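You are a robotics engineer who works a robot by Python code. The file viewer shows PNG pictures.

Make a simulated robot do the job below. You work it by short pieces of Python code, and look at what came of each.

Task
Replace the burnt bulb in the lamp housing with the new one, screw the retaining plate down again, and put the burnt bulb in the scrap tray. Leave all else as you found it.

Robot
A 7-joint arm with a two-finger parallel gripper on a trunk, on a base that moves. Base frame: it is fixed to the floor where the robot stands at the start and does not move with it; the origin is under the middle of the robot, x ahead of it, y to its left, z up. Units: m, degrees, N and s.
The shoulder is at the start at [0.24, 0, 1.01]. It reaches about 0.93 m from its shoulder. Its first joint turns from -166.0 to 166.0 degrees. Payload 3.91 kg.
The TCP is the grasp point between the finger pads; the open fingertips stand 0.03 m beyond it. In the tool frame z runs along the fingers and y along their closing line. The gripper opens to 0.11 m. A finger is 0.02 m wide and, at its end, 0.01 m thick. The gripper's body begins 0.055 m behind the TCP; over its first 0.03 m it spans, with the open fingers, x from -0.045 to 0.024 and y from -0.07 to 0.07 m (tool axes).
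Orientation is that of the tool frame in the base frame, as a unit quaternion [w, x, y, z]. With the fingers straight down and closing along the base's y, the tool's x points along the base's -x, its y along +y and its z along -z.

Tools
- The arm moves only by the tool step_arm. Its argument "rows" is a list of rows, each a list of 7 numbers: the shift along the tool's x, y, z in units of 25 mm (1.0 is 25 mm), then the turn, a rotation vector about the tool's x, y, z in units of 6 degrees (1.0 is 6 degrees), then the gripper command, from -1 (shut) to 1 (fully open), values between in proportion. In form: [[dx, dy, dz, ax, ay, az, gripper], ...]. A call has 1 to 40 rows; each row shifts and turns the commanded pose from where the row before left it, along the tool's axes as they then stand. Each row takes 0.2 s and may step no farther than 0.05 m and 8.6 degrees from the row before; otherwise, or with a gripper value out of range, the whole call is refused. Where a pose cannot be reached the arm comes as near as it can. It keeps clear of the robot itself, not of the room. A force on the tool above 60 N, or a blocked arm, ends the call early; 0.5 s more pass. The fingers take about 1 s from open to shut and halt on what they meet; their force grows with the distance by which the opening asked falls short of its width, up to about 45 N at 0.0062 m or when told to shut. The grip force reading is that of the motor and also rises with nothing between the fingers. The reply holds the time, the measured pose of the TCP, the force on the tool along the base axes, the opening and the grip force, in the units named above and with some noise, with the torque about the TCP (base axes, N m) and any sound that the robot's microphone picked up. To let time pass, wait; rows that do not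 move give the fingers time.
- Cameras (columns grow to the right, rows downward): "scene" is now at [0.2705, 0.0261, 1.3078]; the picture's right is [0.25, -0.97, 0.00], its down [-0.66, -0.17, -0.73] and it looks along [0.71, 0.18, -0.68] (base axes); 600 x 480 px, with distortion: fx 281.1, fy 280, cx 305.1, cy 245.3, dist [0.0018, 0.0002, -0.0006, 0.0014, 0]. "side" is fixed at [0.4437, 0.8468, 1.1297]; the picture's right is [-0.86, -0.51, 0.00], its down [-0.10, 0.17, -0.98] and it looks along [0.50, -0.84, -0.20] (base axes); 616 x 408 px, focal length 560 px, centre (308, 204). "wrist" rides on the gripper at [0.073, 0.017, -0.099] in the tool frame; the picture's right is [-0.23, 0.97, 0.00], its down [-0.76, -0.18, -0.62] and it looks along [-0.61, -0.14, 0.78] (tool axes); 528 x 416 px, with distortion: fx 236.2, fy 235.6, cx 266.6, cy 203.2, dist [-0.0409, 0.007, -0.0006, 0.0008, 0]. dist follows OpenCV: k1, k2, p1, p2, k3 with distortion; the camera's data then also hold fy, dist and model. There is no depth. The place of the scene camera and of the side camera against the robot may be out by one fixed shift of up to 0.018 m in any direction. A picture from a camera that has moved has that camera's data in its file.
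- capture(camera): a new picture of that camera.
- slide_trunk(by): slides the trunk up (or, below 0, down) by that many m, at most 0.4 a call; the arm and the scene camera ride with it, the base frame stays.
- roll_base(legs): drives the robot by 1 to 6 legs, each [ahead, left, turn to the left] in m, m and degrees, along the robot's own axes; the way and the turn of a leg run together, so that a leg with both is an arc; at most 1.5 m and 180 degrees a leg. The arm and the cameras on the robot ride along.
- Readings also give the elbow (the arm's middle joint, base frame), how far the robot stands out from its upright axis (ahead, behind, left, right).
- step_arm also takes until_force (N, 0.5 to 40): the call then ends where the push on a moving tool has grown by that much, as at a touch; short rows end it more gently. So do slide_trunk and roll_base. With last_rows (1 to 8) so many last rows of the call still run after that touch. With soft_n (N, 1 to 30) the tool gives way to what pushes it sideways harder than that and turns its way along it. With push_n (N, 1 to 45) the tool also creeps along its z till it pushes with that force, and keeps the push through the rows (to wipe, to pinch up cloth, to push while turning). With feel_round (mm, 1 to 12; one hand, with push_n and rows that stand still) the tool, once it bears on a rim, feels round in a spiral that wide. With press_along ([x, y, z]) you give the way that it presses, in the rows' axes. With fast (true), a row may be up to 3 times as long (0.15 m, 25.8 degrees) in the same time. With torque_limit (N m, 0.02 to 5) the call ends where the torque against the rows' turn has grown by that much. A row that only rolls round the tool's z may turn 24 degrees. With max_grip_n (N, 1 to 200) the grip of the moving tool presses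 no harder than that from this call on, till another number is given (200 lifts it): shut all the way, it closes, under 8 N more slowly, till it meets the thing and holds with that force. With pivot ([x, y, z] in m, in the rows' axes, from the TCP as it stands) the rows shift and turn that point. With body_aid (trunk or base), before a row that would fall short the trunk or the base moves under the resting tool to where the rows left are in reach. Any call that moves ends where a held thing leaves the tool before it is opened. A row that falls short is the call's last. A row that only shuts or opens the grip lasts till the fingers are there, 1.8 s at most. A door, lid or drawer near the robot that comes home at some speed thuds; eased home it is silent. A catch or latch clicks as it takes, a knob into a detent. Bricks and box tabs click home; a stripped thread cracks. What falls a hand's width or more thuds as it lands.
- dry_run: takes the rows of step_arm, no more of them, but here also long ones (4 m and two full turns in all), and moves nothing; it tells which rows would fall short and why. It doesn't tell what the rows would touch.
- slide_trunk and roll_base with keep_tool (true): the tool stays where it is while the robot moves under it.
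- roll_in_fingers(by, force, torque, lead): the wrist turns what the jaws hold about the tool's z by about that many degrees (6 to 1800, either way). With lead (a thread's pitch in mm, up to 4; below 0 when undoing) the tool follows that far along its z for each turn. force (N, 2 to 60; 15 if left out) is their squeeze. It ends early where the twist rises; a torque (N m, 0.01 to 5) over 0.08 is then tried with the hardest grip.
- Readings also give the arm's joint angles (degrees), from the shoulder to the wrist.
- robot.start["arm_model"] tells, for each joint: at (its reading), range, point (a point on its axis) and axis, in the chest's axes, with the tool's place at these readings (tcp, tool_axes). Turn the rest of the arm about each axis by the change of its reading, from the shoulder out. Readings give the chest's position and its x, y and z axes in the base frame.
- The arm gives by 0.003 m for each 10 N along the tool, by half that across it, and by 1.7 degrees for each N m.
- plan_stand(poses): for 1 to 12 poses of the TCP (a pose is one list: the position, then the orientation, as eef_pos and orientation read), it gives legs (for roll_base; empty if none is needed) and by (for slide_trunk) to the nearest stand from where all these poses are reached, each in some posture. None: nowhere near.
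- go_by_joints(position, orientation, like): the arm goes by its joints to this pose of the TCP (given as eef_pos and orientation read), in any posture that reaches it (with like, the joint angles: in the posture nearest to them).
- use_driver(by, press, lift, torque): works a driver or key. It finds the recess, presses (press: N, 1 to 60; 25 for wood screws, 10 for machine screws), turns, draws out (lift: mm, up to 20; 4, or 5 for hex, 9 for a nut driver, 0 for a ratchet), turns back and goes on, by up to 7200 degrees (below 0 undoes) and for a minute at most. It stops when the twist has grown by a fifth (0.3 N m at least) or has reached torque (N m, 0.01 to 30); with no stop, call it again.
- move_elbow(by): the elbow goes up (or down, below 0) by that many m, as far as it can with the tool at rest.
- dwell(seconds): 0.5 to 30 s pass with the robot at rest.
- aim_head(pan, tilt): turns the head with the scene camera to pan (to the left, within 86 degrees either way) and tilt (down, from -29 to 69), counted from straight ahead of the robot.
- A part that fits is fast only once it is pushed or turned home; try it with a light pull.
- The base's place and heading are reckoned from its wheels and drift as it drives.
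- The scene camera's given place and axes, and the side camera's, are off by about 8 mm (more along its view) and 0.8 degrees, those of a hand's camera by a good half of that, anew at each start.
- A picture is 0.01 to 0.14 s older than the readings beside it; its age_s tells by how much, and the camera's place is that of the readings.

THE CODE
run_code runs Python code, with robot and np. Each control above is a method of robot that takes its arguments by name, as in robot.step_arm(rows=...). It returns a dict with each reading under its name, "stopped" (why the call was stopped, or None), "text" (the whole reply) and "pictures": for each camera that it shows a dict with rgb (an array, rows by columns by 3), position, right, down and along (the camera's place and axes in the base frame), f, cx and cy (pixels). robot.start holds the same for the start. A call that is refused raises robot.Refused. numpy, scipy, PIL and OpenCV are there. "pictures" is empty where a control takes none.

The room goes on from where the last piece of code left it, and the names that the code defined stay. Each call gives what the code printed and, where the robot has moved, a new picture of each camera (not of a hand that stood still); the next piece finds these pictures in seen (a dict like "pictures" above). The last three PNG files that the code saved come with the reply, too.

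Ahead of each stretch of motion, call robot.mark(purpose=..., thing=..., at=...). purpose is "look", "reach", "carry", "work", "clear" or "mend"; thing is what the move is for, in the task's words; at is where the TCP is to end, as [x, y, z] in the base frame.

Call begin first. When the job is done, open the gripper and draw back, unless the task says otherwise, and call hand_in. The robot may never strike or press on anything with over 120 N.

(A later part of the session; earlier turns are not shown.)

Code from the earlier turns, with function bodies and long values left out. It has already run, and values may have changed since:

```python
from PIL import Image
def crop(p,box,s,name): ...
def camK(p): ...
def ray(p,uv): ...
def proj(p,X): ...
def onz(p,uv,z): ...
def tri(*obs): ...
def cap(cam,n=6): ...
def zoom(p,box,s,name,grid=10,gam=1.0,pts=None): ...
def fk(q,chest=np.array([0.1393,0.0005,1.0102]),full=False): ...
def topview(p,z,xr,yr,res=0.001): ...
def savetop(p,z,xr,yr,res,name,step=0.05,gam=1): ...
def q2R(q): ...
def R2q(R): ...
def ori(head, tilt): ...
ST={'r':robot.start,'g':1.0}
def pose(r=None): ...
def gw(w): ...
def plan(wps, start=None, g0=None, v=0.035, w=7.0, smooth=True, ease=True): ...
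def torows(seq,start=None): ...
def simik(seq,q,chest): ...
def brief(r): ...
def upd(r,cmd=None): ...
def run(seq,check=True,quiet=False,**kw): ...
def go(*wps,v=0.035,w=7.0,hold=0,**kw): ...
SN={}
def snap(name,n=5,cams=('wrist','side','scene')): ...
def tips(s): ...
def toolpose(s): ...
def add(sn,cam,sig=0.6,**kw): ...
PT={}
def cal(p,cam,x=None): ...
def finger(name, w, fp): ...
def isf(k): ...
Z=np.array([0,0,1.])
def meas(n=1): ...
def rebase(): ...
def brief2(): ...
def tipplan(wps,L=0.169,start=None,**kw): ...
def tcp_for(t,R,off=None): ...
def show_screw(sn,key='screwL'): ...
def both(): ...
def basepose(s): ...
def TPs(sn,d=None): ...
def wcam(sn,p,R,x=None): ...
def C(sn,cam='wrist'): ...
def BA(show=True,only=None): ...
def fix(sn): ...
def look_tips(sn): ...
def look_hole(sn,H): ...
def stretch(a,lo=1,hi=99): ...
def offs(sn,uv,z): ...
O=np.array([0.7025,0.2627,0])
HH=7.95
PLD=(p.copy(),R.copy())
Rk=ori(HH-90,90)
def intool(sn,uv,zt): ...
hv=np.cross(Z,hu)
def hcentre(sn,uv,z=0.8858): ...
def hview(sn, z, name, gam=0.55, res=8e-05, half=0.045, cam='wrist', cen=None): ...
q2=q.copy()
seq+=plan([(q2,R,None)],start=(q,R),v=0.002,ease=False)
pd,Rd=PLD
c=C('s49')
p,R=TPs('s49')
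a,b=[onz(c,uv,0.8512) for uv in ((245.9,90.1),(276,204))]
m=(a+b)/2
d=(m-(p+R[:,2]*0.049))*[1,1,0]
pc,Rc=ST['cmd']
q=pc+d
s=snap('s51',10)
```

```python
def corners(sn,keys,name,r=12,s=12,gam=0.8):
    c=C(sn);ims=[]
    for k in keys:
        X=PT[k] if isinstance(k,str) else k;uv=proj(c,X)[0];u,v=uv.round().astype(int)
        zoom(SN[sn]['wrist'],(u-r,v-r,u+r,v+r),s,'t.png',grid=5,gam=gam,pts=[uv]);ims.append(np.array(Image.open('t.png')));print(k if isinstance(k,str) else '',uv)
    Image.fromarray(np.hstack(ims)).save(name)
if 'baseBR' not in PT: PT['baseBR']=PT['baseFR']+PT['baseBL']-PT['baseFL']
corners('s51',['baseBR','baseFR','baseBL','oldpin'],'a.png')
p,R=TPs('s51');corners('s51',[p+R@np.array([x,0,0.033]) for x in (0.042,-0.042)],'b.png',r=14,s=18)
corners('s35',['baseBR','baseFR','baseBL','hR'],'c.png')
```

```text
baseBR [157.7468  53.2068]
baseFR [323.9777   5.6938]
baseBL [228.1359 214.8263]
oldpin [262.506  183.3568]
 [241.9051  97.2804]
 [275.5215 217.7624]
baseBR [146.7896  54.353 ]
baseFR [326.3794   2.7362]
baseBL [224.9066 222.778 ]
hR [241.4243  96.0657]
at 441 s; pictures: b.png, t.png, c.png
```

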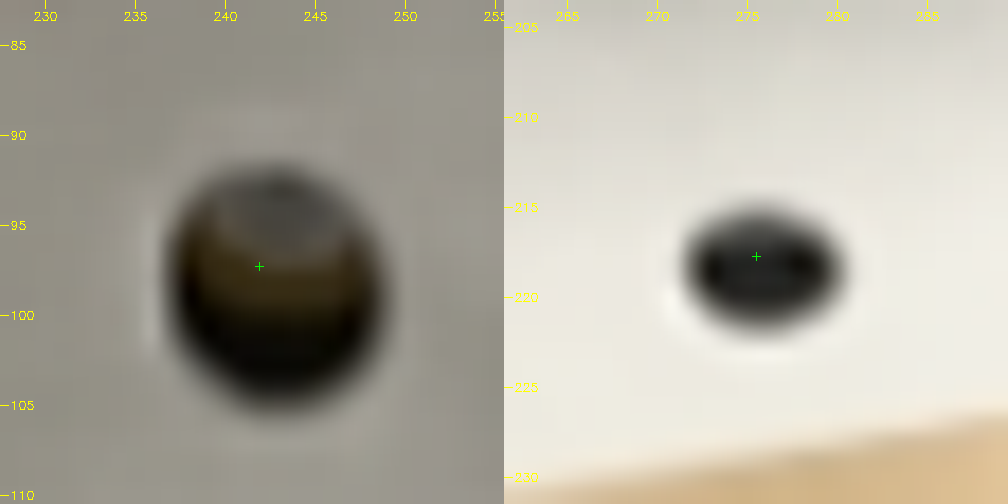

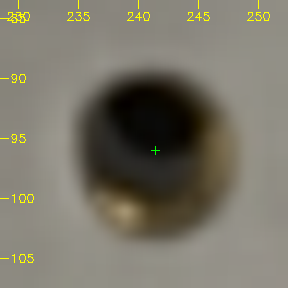

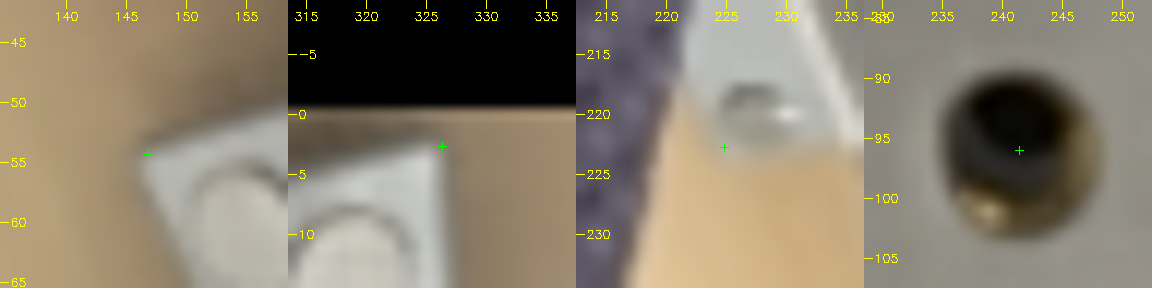

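View /workdir/runs/start0/a.png

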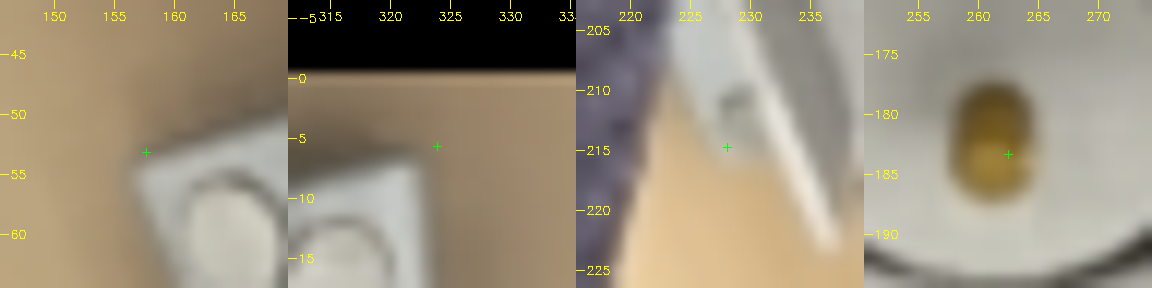

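```python
def plate_in_tool(sn,ua,ub):
    best=None
    for zt in np.arange(0.028,0.04,0.0001):
        a,b=intool(sn,ua,zt),intool(sn,ub,zt);e=abs(np.linalg.norm(a-b)-0.084)
        if best is None or e<best[0]: best=(e,(a+b)/2,np.degrees(np.arctan2((a-b)[1],(a-b)[0])))
    return best
print(plate_in_tool('s35',(241.5,96.3),(275.4,217.5)));e,m,ang=plate_in_tool('s51',(242.9,98.5),(275.9,218.5));print(m,ang)
p,R=TPs('s51');p=p+R@np.array([0.0006,0.0006,0]);cen=p+R@m;d=(O-cen)*[1,1,0];print(cen,d)
pc,Rc=ST['cmd'];q=pc+d;q[2]=0.926;q2=q.copy();q2[2]=0.915
seq=plan([(q,Rc,None)],v=0.004,ease=False)+plan([(q2,Rc,None)],start=(q,Rc),v=0.0015,ease=False)
r=run(seq,until_force=4);brief2();s=snap('s52',10)
zoom(np.hstack([SN[k]['wrist']['rgb'][40:250,180:330] for k in ('s35','s52')]),(0,0,300,210),4,'a.png',gam=0.7)
zoom(np.hstack([SN[k]['side']['rgb'][262:322,320:400] for k in ('s35','s52')]),(0,0,160,60),8,'b.png',gam=0.6)
```

```text
(np.float64(2.7816663035196143e-05), array([ 0.0006, -0.    ,  0.0327]), np.float64(-0.02085902866187514))
[-0.0007  0.0002  0.0329] 0.13668577590097603
[0.7025 0.2628 0.899 ] [-0.     -0.0001 -0.    ]
t 443.5 stop: stopped in row 9: the force on the tool changed by as much as was asked; the commanded pose now lies on the row's line, as far along as the tool got | p [0.7028 0.2618 0.9206] z [ 0.0058 -0.0024 -1.    ] x [ 0.1383 -0.9904  0.0032] | F [-0.7, 0.3, 0.4] T [-0.02, 0.03, 0.02] | w 0.0491 gf 19.8 | q [18.3, 78.8, -83.5, 96.5, 79.2, -97.6, -21.2] elbow [0.5842, -0.0799, 1.0805] trunk [-0.665, 0.017]
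   >> joints allow a turn about the tool's z of: [200.0, -150.0]
   >> stopped in row 9: the force on the tool changed by as much as was asked; the commanded pose now lies on the row's line, as far along as the tool got
   err [ 0.3296 -0.8442  5.6   ] [-0.1393 -0.3348  0.0017]
   true p [0.7017 0.2608 0.92  ] z [ 0.0035  0.001  -1.    ] x [ 0.14   -0.9902 -0.0005]
at 443 s; pictures: scene, wrist, side, a.png, b.png
```

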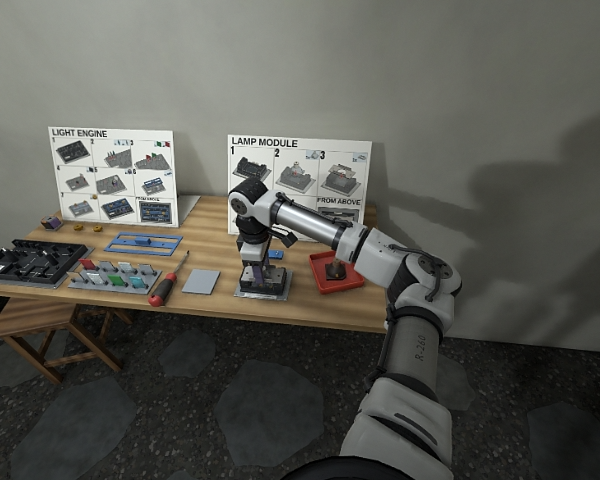

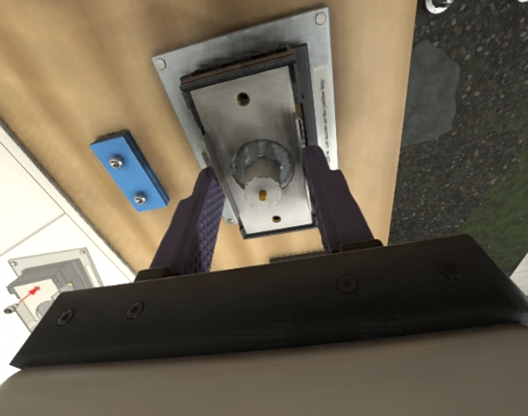

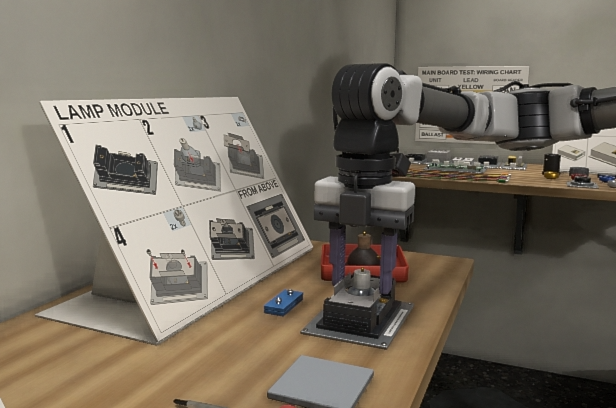

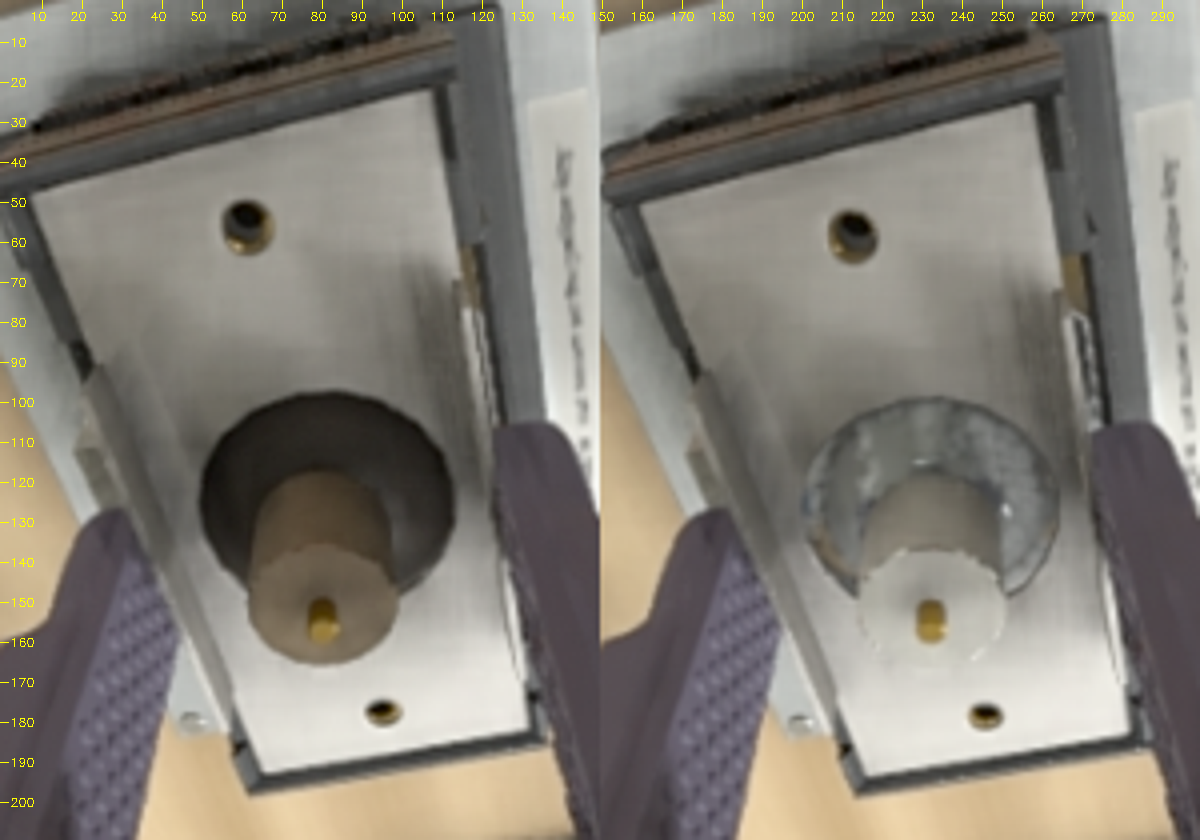

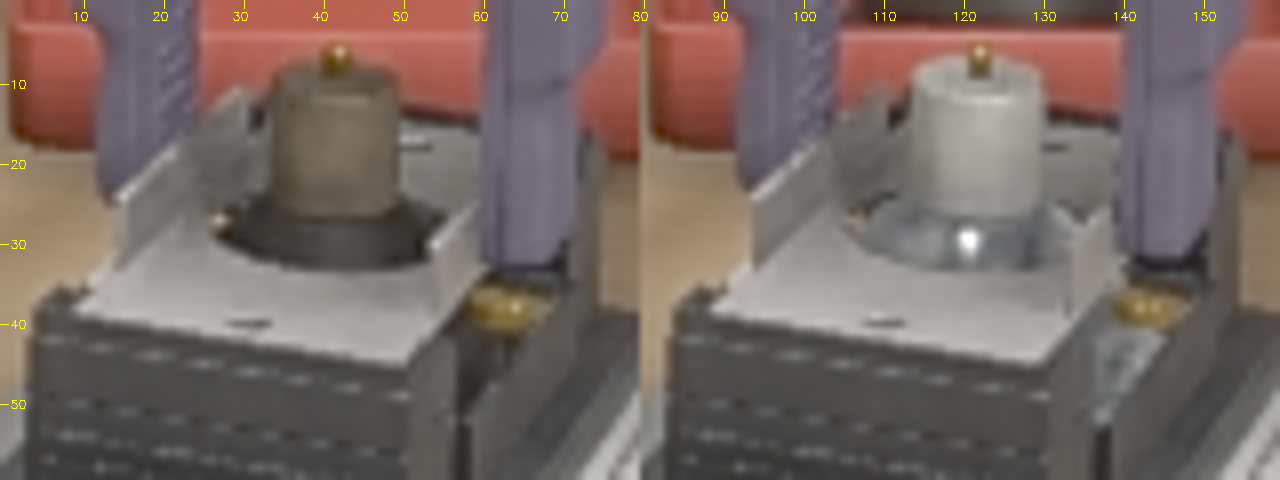

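```python
p,R=basepose(SN['s52']);ST['cmd']=(p,R)
robot.mark(purpose='clear',thing='retaining plate',at=list(p+Z*0.04))
run([[p,R,gw(0.062)]]*3,quiet=True);snap('s53')
t=np.array([0.8084,0.2613,0])
robot.mark(purpose='reach',thing='right screw',at=[t[0],t[1],0.894])
go((p+Z*0.038,Rk,gw(0.06)),([0.775,0.262,0.958],Rk,gw(0.03)),(t+Z*0.93,Rk,gw(0.018)),(t+Z*0.903,Rk,gw(0.018)),v=0.02,hold=1);brief2();s=snap('s54',10)
look_hole('s54',PT['holeR'])
zoom(s['side'],(320,262,400,322),12,'c.png',gam=0.6)
```

```text
t 447.3 stop: None | p [0.8086 0.2634 0.9026] z [-0.0015  0.0013 -1.    ] x [ 0.1368 -0.9906 -0.0015] | F [0.1, -0.2, -0.5] T [0.0, 0.0, 0.0] | w 0.0204 gf 0.0 | q [10.1, 78.9, -81.6, 70.4, 76.8, -94.1, -38.7] elbow [0.5942, -0.0276, 1.0908] trunk [-0.665, 0.017]
   >> joints allow a turn about the tool's z of: [220.0, -130.0]
   err [ 0.2  2.1 -0.4] [ 0.0752  0.0864 -0.0847]
   true p [0.8089 0.2622 0.9037] z [-0.0033  0.0017 -1.    ] x [ 0.1369 -0.9906 -0.0021] ('err', array([0.5, 0.9, 0.7]), array([ 0.1 ,  0.19, -0.08]))
tip [0.8087 0.2629 0.8642] hole [0.8083 0.2608 0.8603] [[261.7253 163.1381]
 [262.0432 157.179 ]] [[288.414  291.6696]
 [289.5046 293.9993]]
at 447 s; pictures: scene, wrist, side, a.png, b.png, c.png
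```

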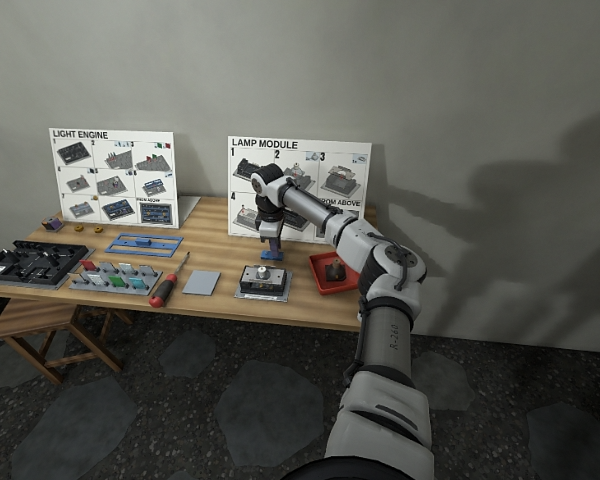

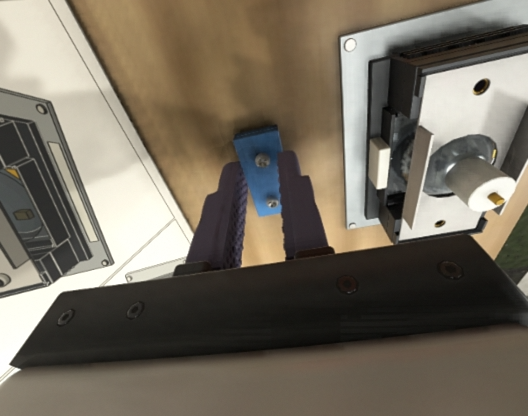

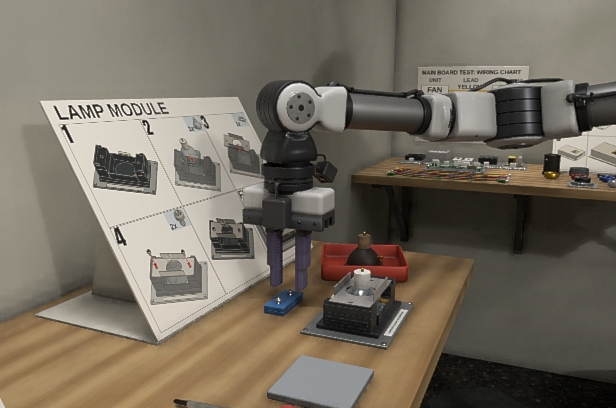

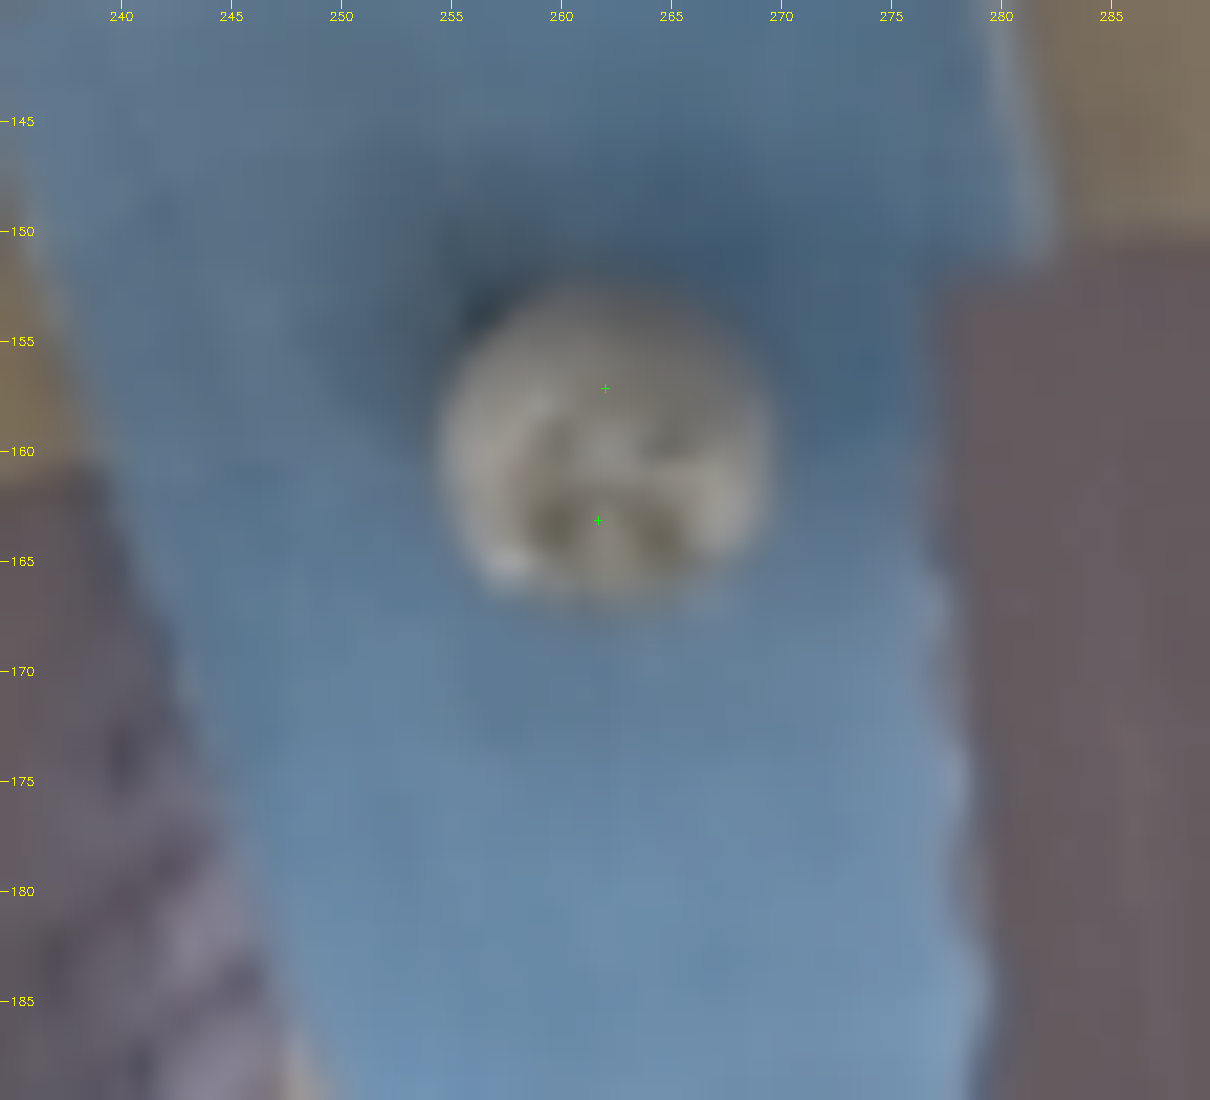

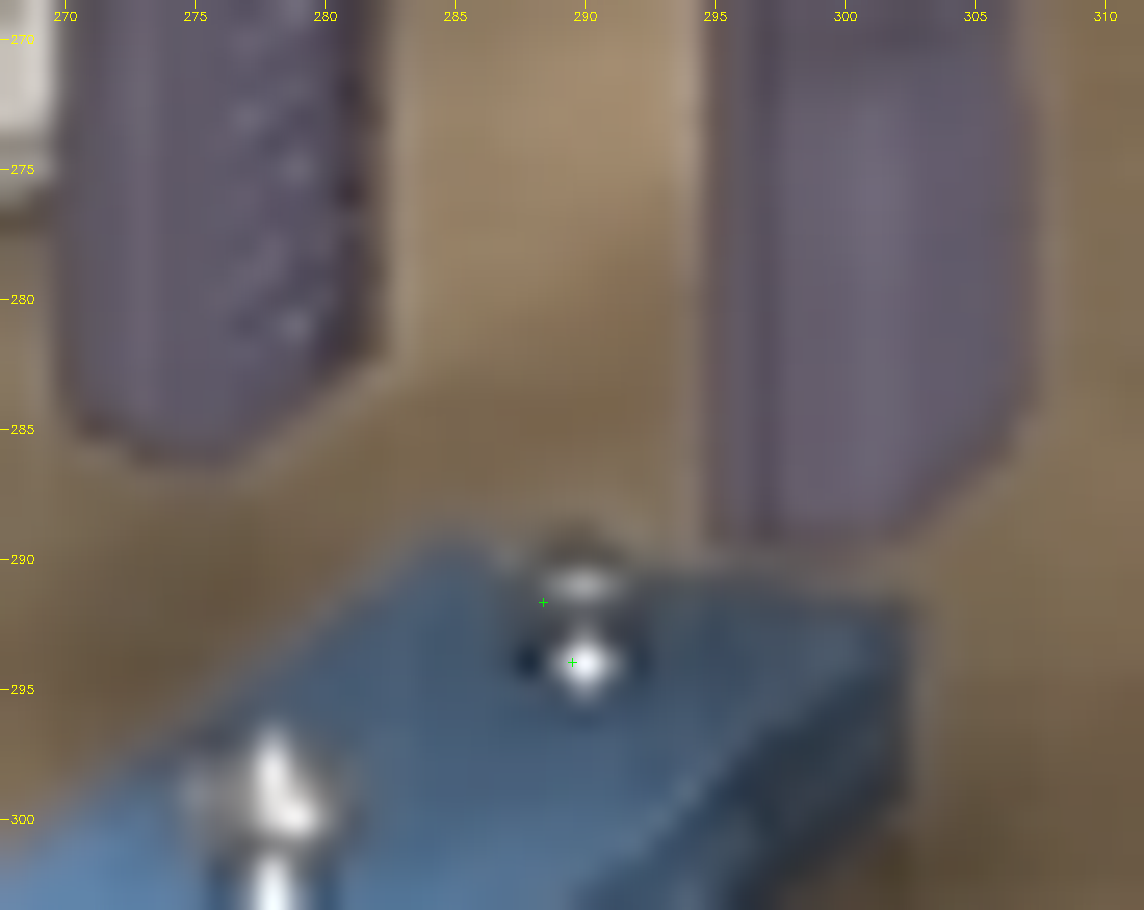

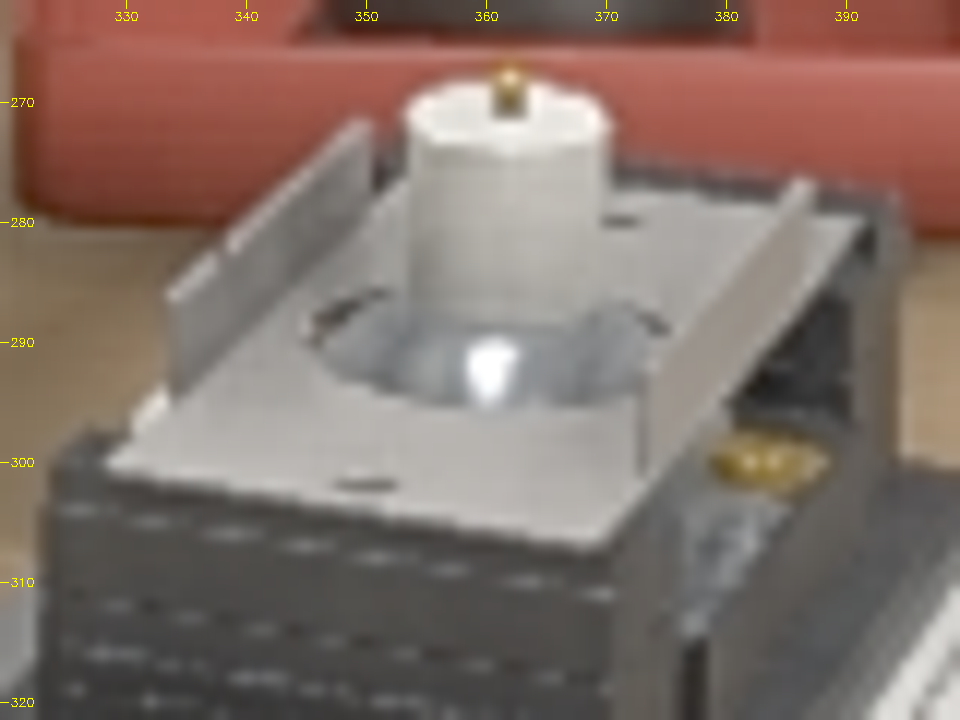

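```python
print(offs('s33',(261.6,172.6),0.8662));d,dt=offs('s54',(262.3,161.8),0.8662);print(d,dt)
p,R=ST['cmd'];q=p+d*[1,1,0];q[2]=p[2]+0.8942-TPs('s54')[0][2]
go((q,R,gw(0.015)),v=0.005,quiet=True)
go((None,None,-1),hold=2,max_grip_n=20);brief2();snap('s55',8)
Rin=ori(HH-40,90);h=PT['hR'];t=np.array([h[0],h[1],0.9285])
robot.mark(purpose='carry',thing='right screw',at=list(t-Z*0.005))
go((q+Z*0.02,None,None),([0.78,0.25,0.955],ori(HH-75,90),None),(t+Z*0.027,Rin,None),(t,Rin,None),v=0.016,hold=2);brief2();s=snap('s56',15)
look_hole('s56',h)
```

```text
(array([0.    , 0.0005, 0.    ]), array([-0.0005, -0.0001, -0.    ]))
[-0.0006 -0.002   0.    ] [ 0.0019  0.0009 -0.    ]
t 450.4 stop: None | p [0.8077 0.2598 0.8949] z [-0.0015  0.0013 -1.    ] x [ 0.1368 -0.9906 -0.0015] | F [0.0, 0.6, -1.1] T [-0.01, -0.02, 0.02] | w 0.0072 gf 32.0 | q [10.7, 78.1, -81.9, 70.9, 76.2, -93.6, -38.8] elbow [0.5956, -0.0312, 1.0836] trunk [-0.67, 0.013]
   >> mean force: [0.38, 0.07, 0.16]
   >> joints allow a turn about the tool's z of: [220.0, -130.0]
   err [-0.1193  0.5274  0.8509] [ 0.0752  0.0864 -0.0847]
   true p [0.8085 0.2589 0.8951] z [-0.0026  0.0008 -1.    ] x [ 0.1364 -0.9907 -0.0011] ('err', array([ 0.7, -0.4,  1.1]), array([ 0.05,  0.15, -0.11]))
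t 453.5 stop: None | p [0.7088 0.2212 0.9298] z [-0.0063 -0.0003 -1.    ] x [ 0.8452 -0.5344 -0.0052] | F [-0.5, 0.1, 0.5] T [-0.01, -0.05, -0.03] | w 0.0072 gf 31.9 | q [23.9, 78.8, -83.5, 99.3, 80.1, -98.3, -73.6] elbow [0.5813, -0.11, 1.0894] trunk [-0.67, 0.013]
   >> mean force: [-0.37, 0.47, -0.05]
   >> joints allow a turn about the tool's z of: [250.0, -100.0]
   err [0.5224 0.0137 1.3   ] [-0.0152  0.3623 -0.2503]
   true p [0.7079 0.2203 0.928 ] z [-0.0035 -0.0036 -1.    ] x [ 0.8453 -0.5344 -0.001 ] ('err', array([-0.3, -0.9, -0.5]), array([-0.21,  0.2 , -0.25]))
tip [0.7082 0.2207 0.8899] hole [0.7083 0.2212 0.8867] [[261.7253 163.1381]
 [261.0915 161.0656]] [[371.186  277.5285]
 [370.8815 279.9742]]
at 454 s; pictures: scene, wrist, side, a.png, b.png
```

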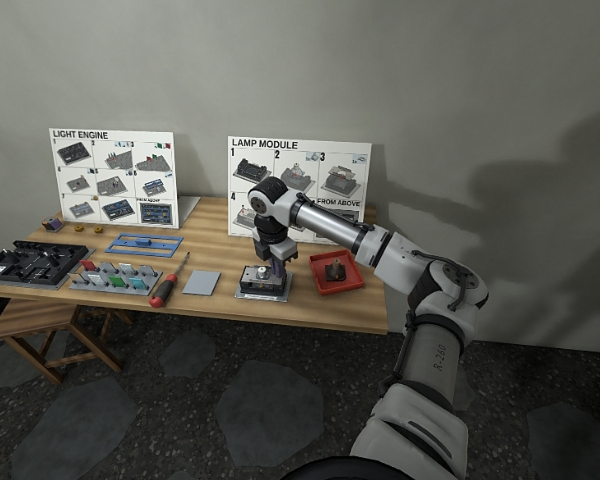

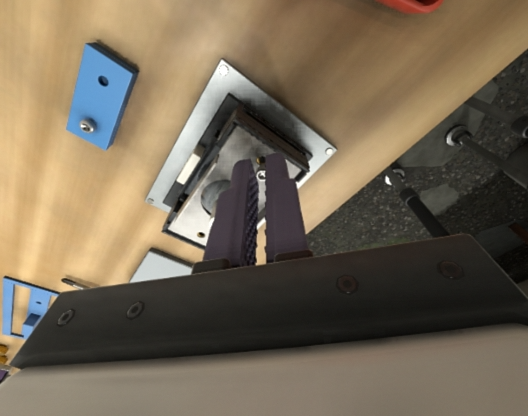

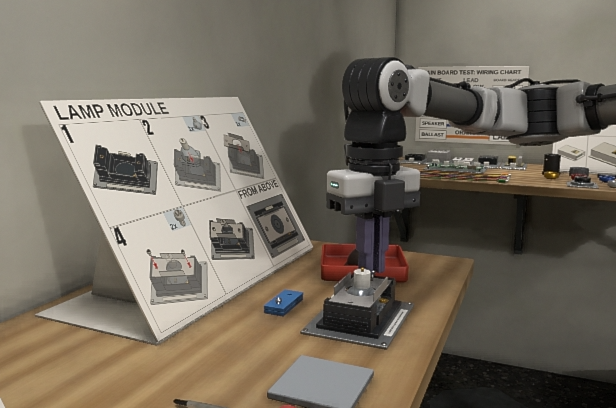

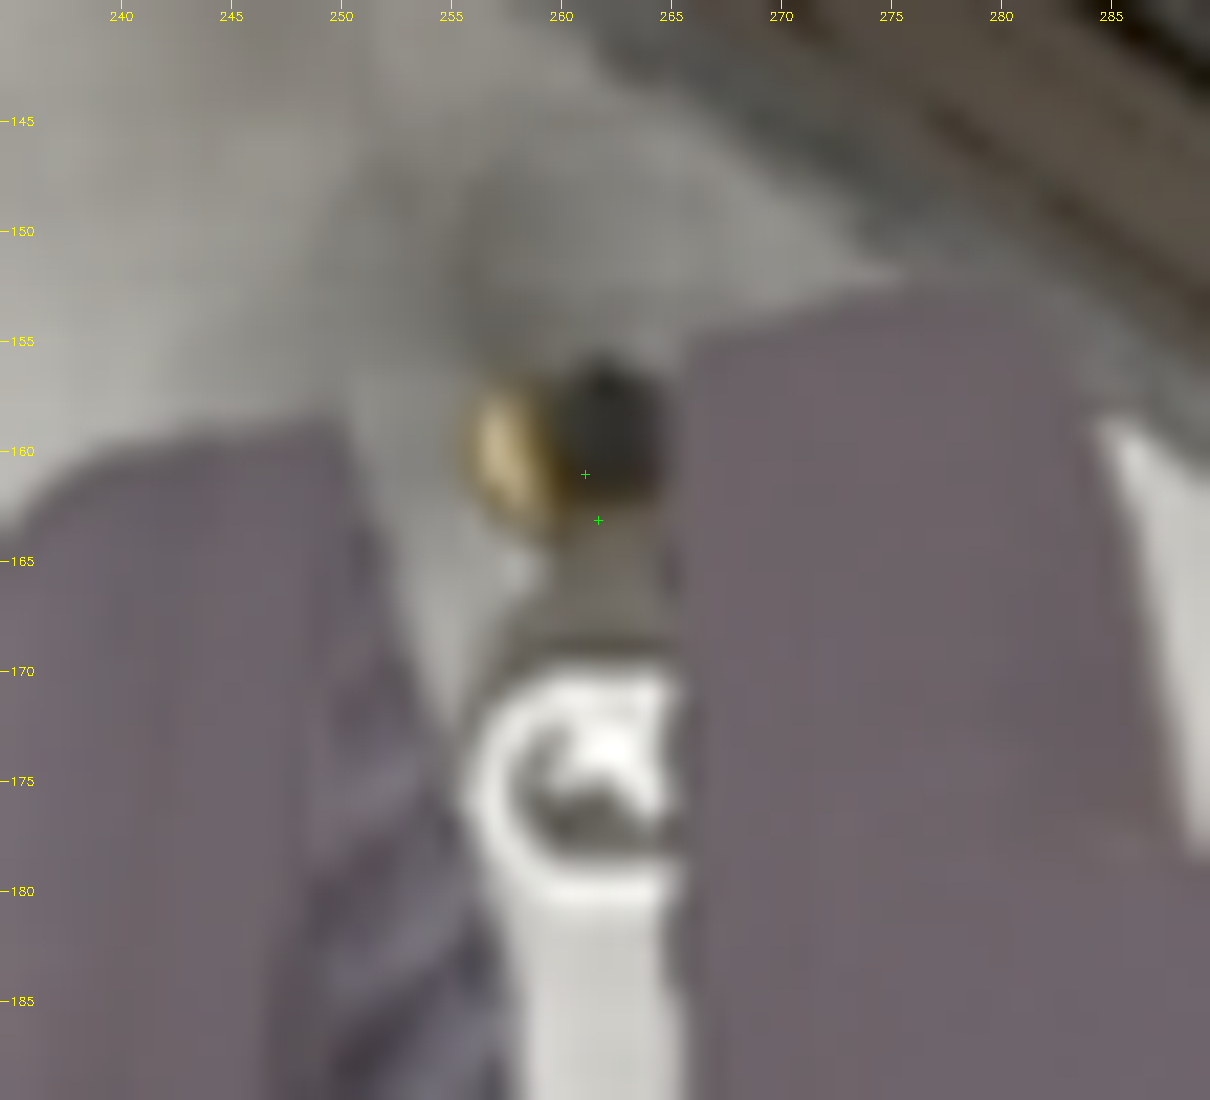

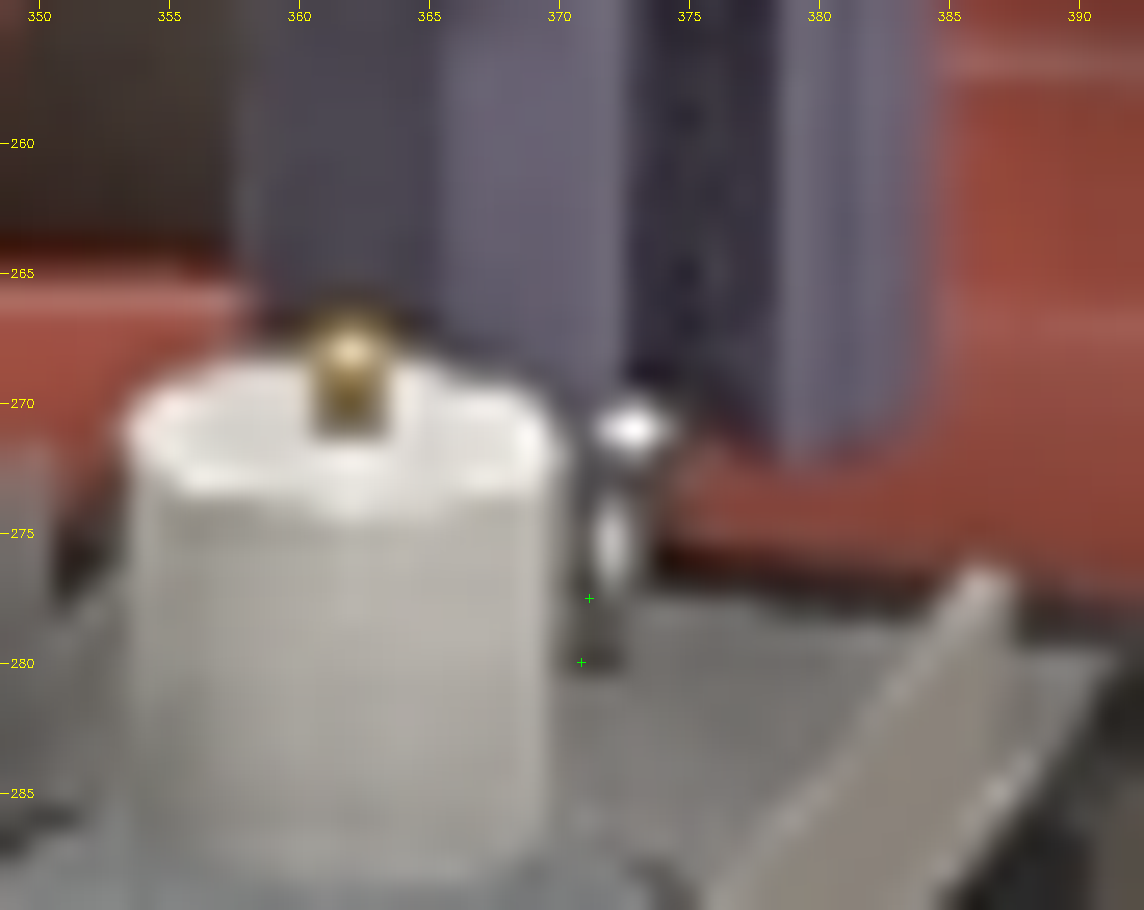

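```python
SOFF=intool('s56',(261.8,175.2),0.0285);print(SOFF,intool('s56',(261.9,165.6),0.0385))
d,dt=offs('s56',(261.5,160.3),0.886);print(d,dt)
SOFF=np.array([-0.0018,0.0,0]);p,R=ST['cmd'];mv=d*[1,1,0]-R@SOFF;print(mv)
q=p+mv-Z*0.001
seq=plan([(q,R,None)],ease=False)+[[q,R,-1]]+plan([(q-Z*0.008,R,None)],start=(q,R),v=0.001,ease=False)
r=run(seq,until_force=2.5);brief2();s=snap('s57',15);look_hole('s57',h)
```

```text
[-0.0023 -0.0004  0.0285] [-0.0015 -0.0002  0.0385]
[0.0001 0.0002 0.    ] [-0.0001 -0.0002 -0.    ]
[ 0.0016 -0.0008  0.    ]
t 455.7 stop: stopped in row 9: the force on the tool changed by as much as was asked; the commanded pose now lies on the row's line, as far along as the tool got | p [0.7105 0.2208 0.9229] z [-0.0055 -0.0046 -1.    ] x [ 0.8442 -0.536  -0.0022] | F [0.1, -3.0, -0.3] T [-0.12, 0.0, 0.01] | w 0.0072 gf 31.4 | q [24.0, 78.3, -84.0, 99.0, 79.4, -98.0, -74.0] elbow [0.579, -0.1104, 1.0861] trunk [-0.67, 0.012]
   >> joints allow a turn about the tool's z of: [250.0, -90.0]
   >> stopped in row 9: the force on the tool changed by as much as was asked; the commanded pose now lies on the row's line, as far along as the tool got
   err [0.6402 0.3656 3.4   ] [-0.2672  0.3153 -0.3604]
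   true p [0.7102 0.2194 0.9219] z [-0.0047 -0.0056 -1.    ] x [ 0.8461 -0.5331 -0.001 ] 
tip [0.7102 0.2199 0.8834] hole [0.7083 0.2212 0.8867] [[261.7253 163.1381]
 [262.4819 168.9048]] [[369.8818 281.8611]
 [370.8815 279.9742]]
at 456 s; pictures: scene, wrist, side, a.png, b.png
```

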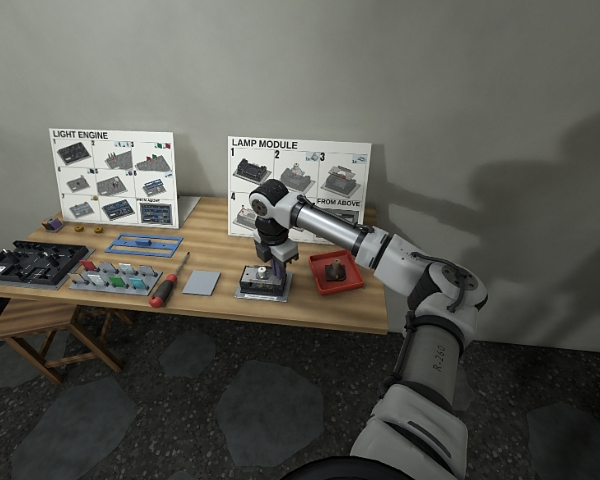

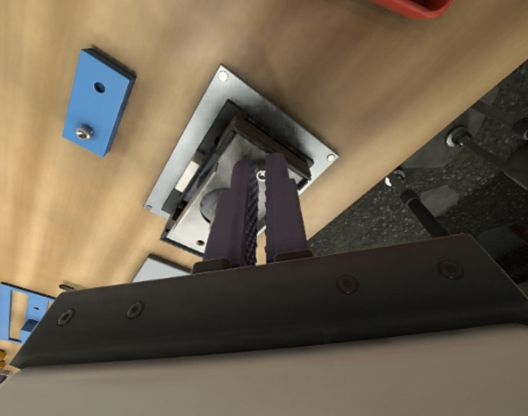

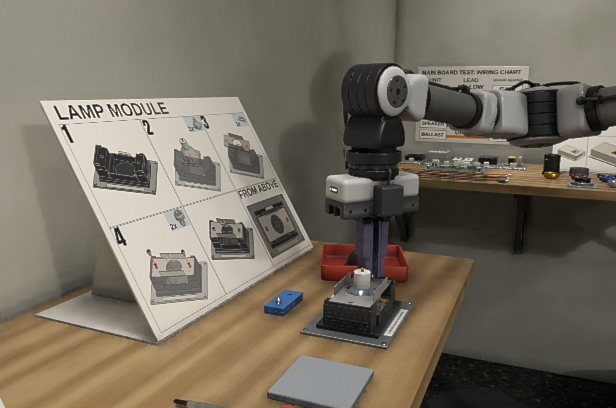

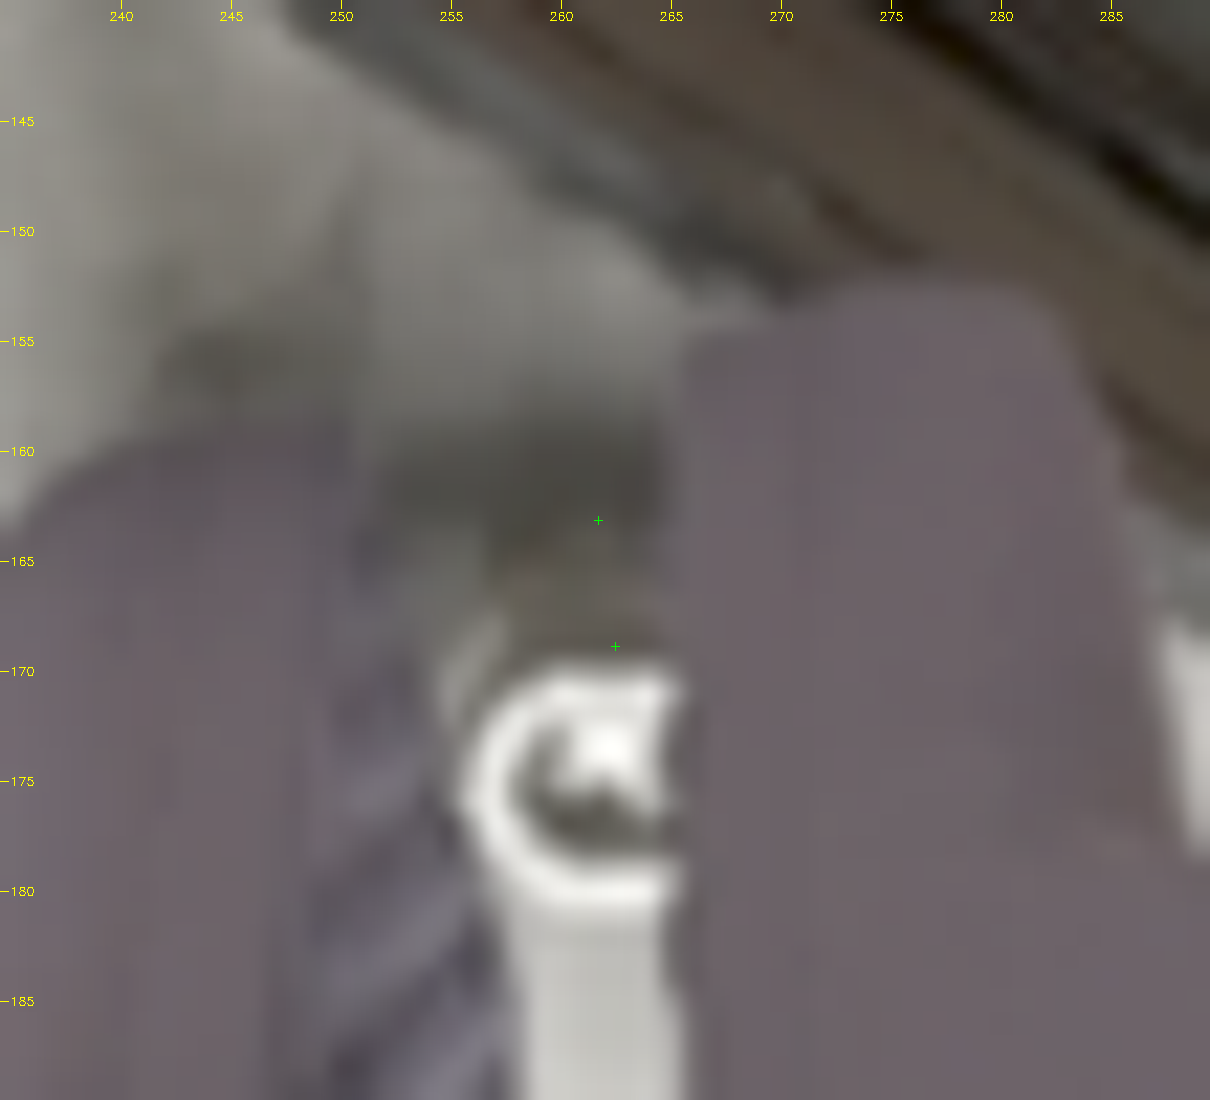

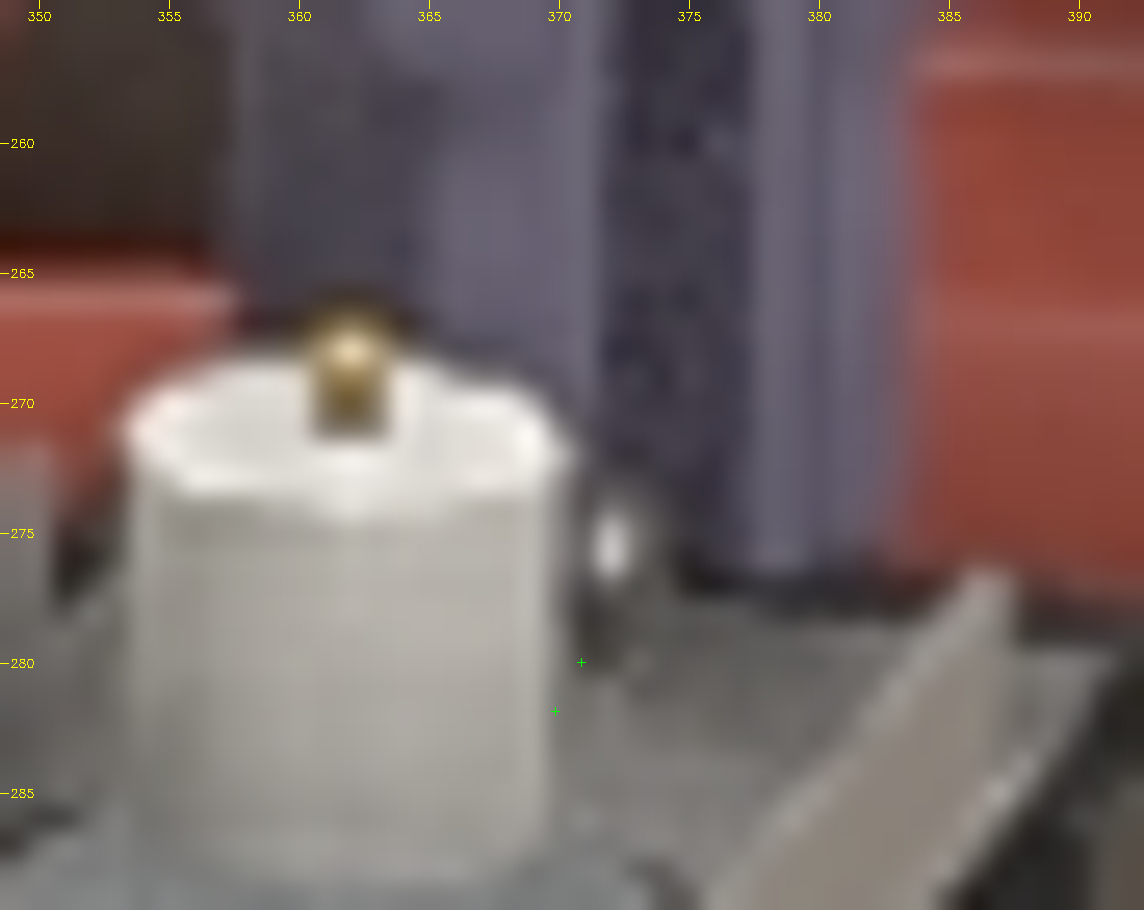

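```python
p,R=basepose(SN['s57']);ST['cmd']=(p,R)
robot.mark(purpose='work',thing='right screw',at=list(p))
r=run([[p+np.array([0,-0.0005,0]),R,-1]]*3)
r=upd(robot.step_arm(rows=[[0,0,0,0,0,1.4,-1]]*26,pivot=[-0.002,0,0.03],push_n=3,torque_limit=0.2));brief(r);brief2();s=snap('s58',10);look_tips('s58')
```

```text
t 456.4 stop: None | p [0.7104 0.2208 0.9229] z [-0.0022 -0.0077 -1.    ] x [ 0.8442 -0.536   0.0022] | F [1.2, -2.8, -2.0] T [-0.06, -0.02, -0.01] | w 0.0072 gf 31.7 | q [24.0, 78.4, -84.0, 99.0, 79.4, -98.0, -74.0] elbow [0.579, -0.1104, 1.0861] trunk [-0.67, 0.012]
   >> mean force: [0.23, -3.23, -2.22]
   >> joints allow a turn about the tool's z of: [250.0, -90.0]
   err [0.0349 1.1778 0.5227] [-0.1472 -0.1667 -0.0971]
t 462.0 stop: None | p [0.7084 0.2238 0.923 ] z [-0.0007 -0.0044 -1.    ] x [-0.3303  0.9439 -0.0039] | F [1.0, -2.3, 2.8] T [-0.13, 0.02, 0.0] | w 0.0074 gf 32.0 | q [18.1, 59.3, -65.0, 99.2, 60.1, -116.4, 137.6] elbow [0.5483, -0.0658, 0.9859] trunk [-0.67, 0.012]
   >> joints allow a turn about the tool's z of: [30.0, -310.0]
   true p [0.7082 0.2227 0.9213] z [ 0.0018 -0.0052 -1.    ] x [-0.3328  0.943  -0.0055]
at 462 s; pictures: scene, wrist, side, a.png, b.png
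```

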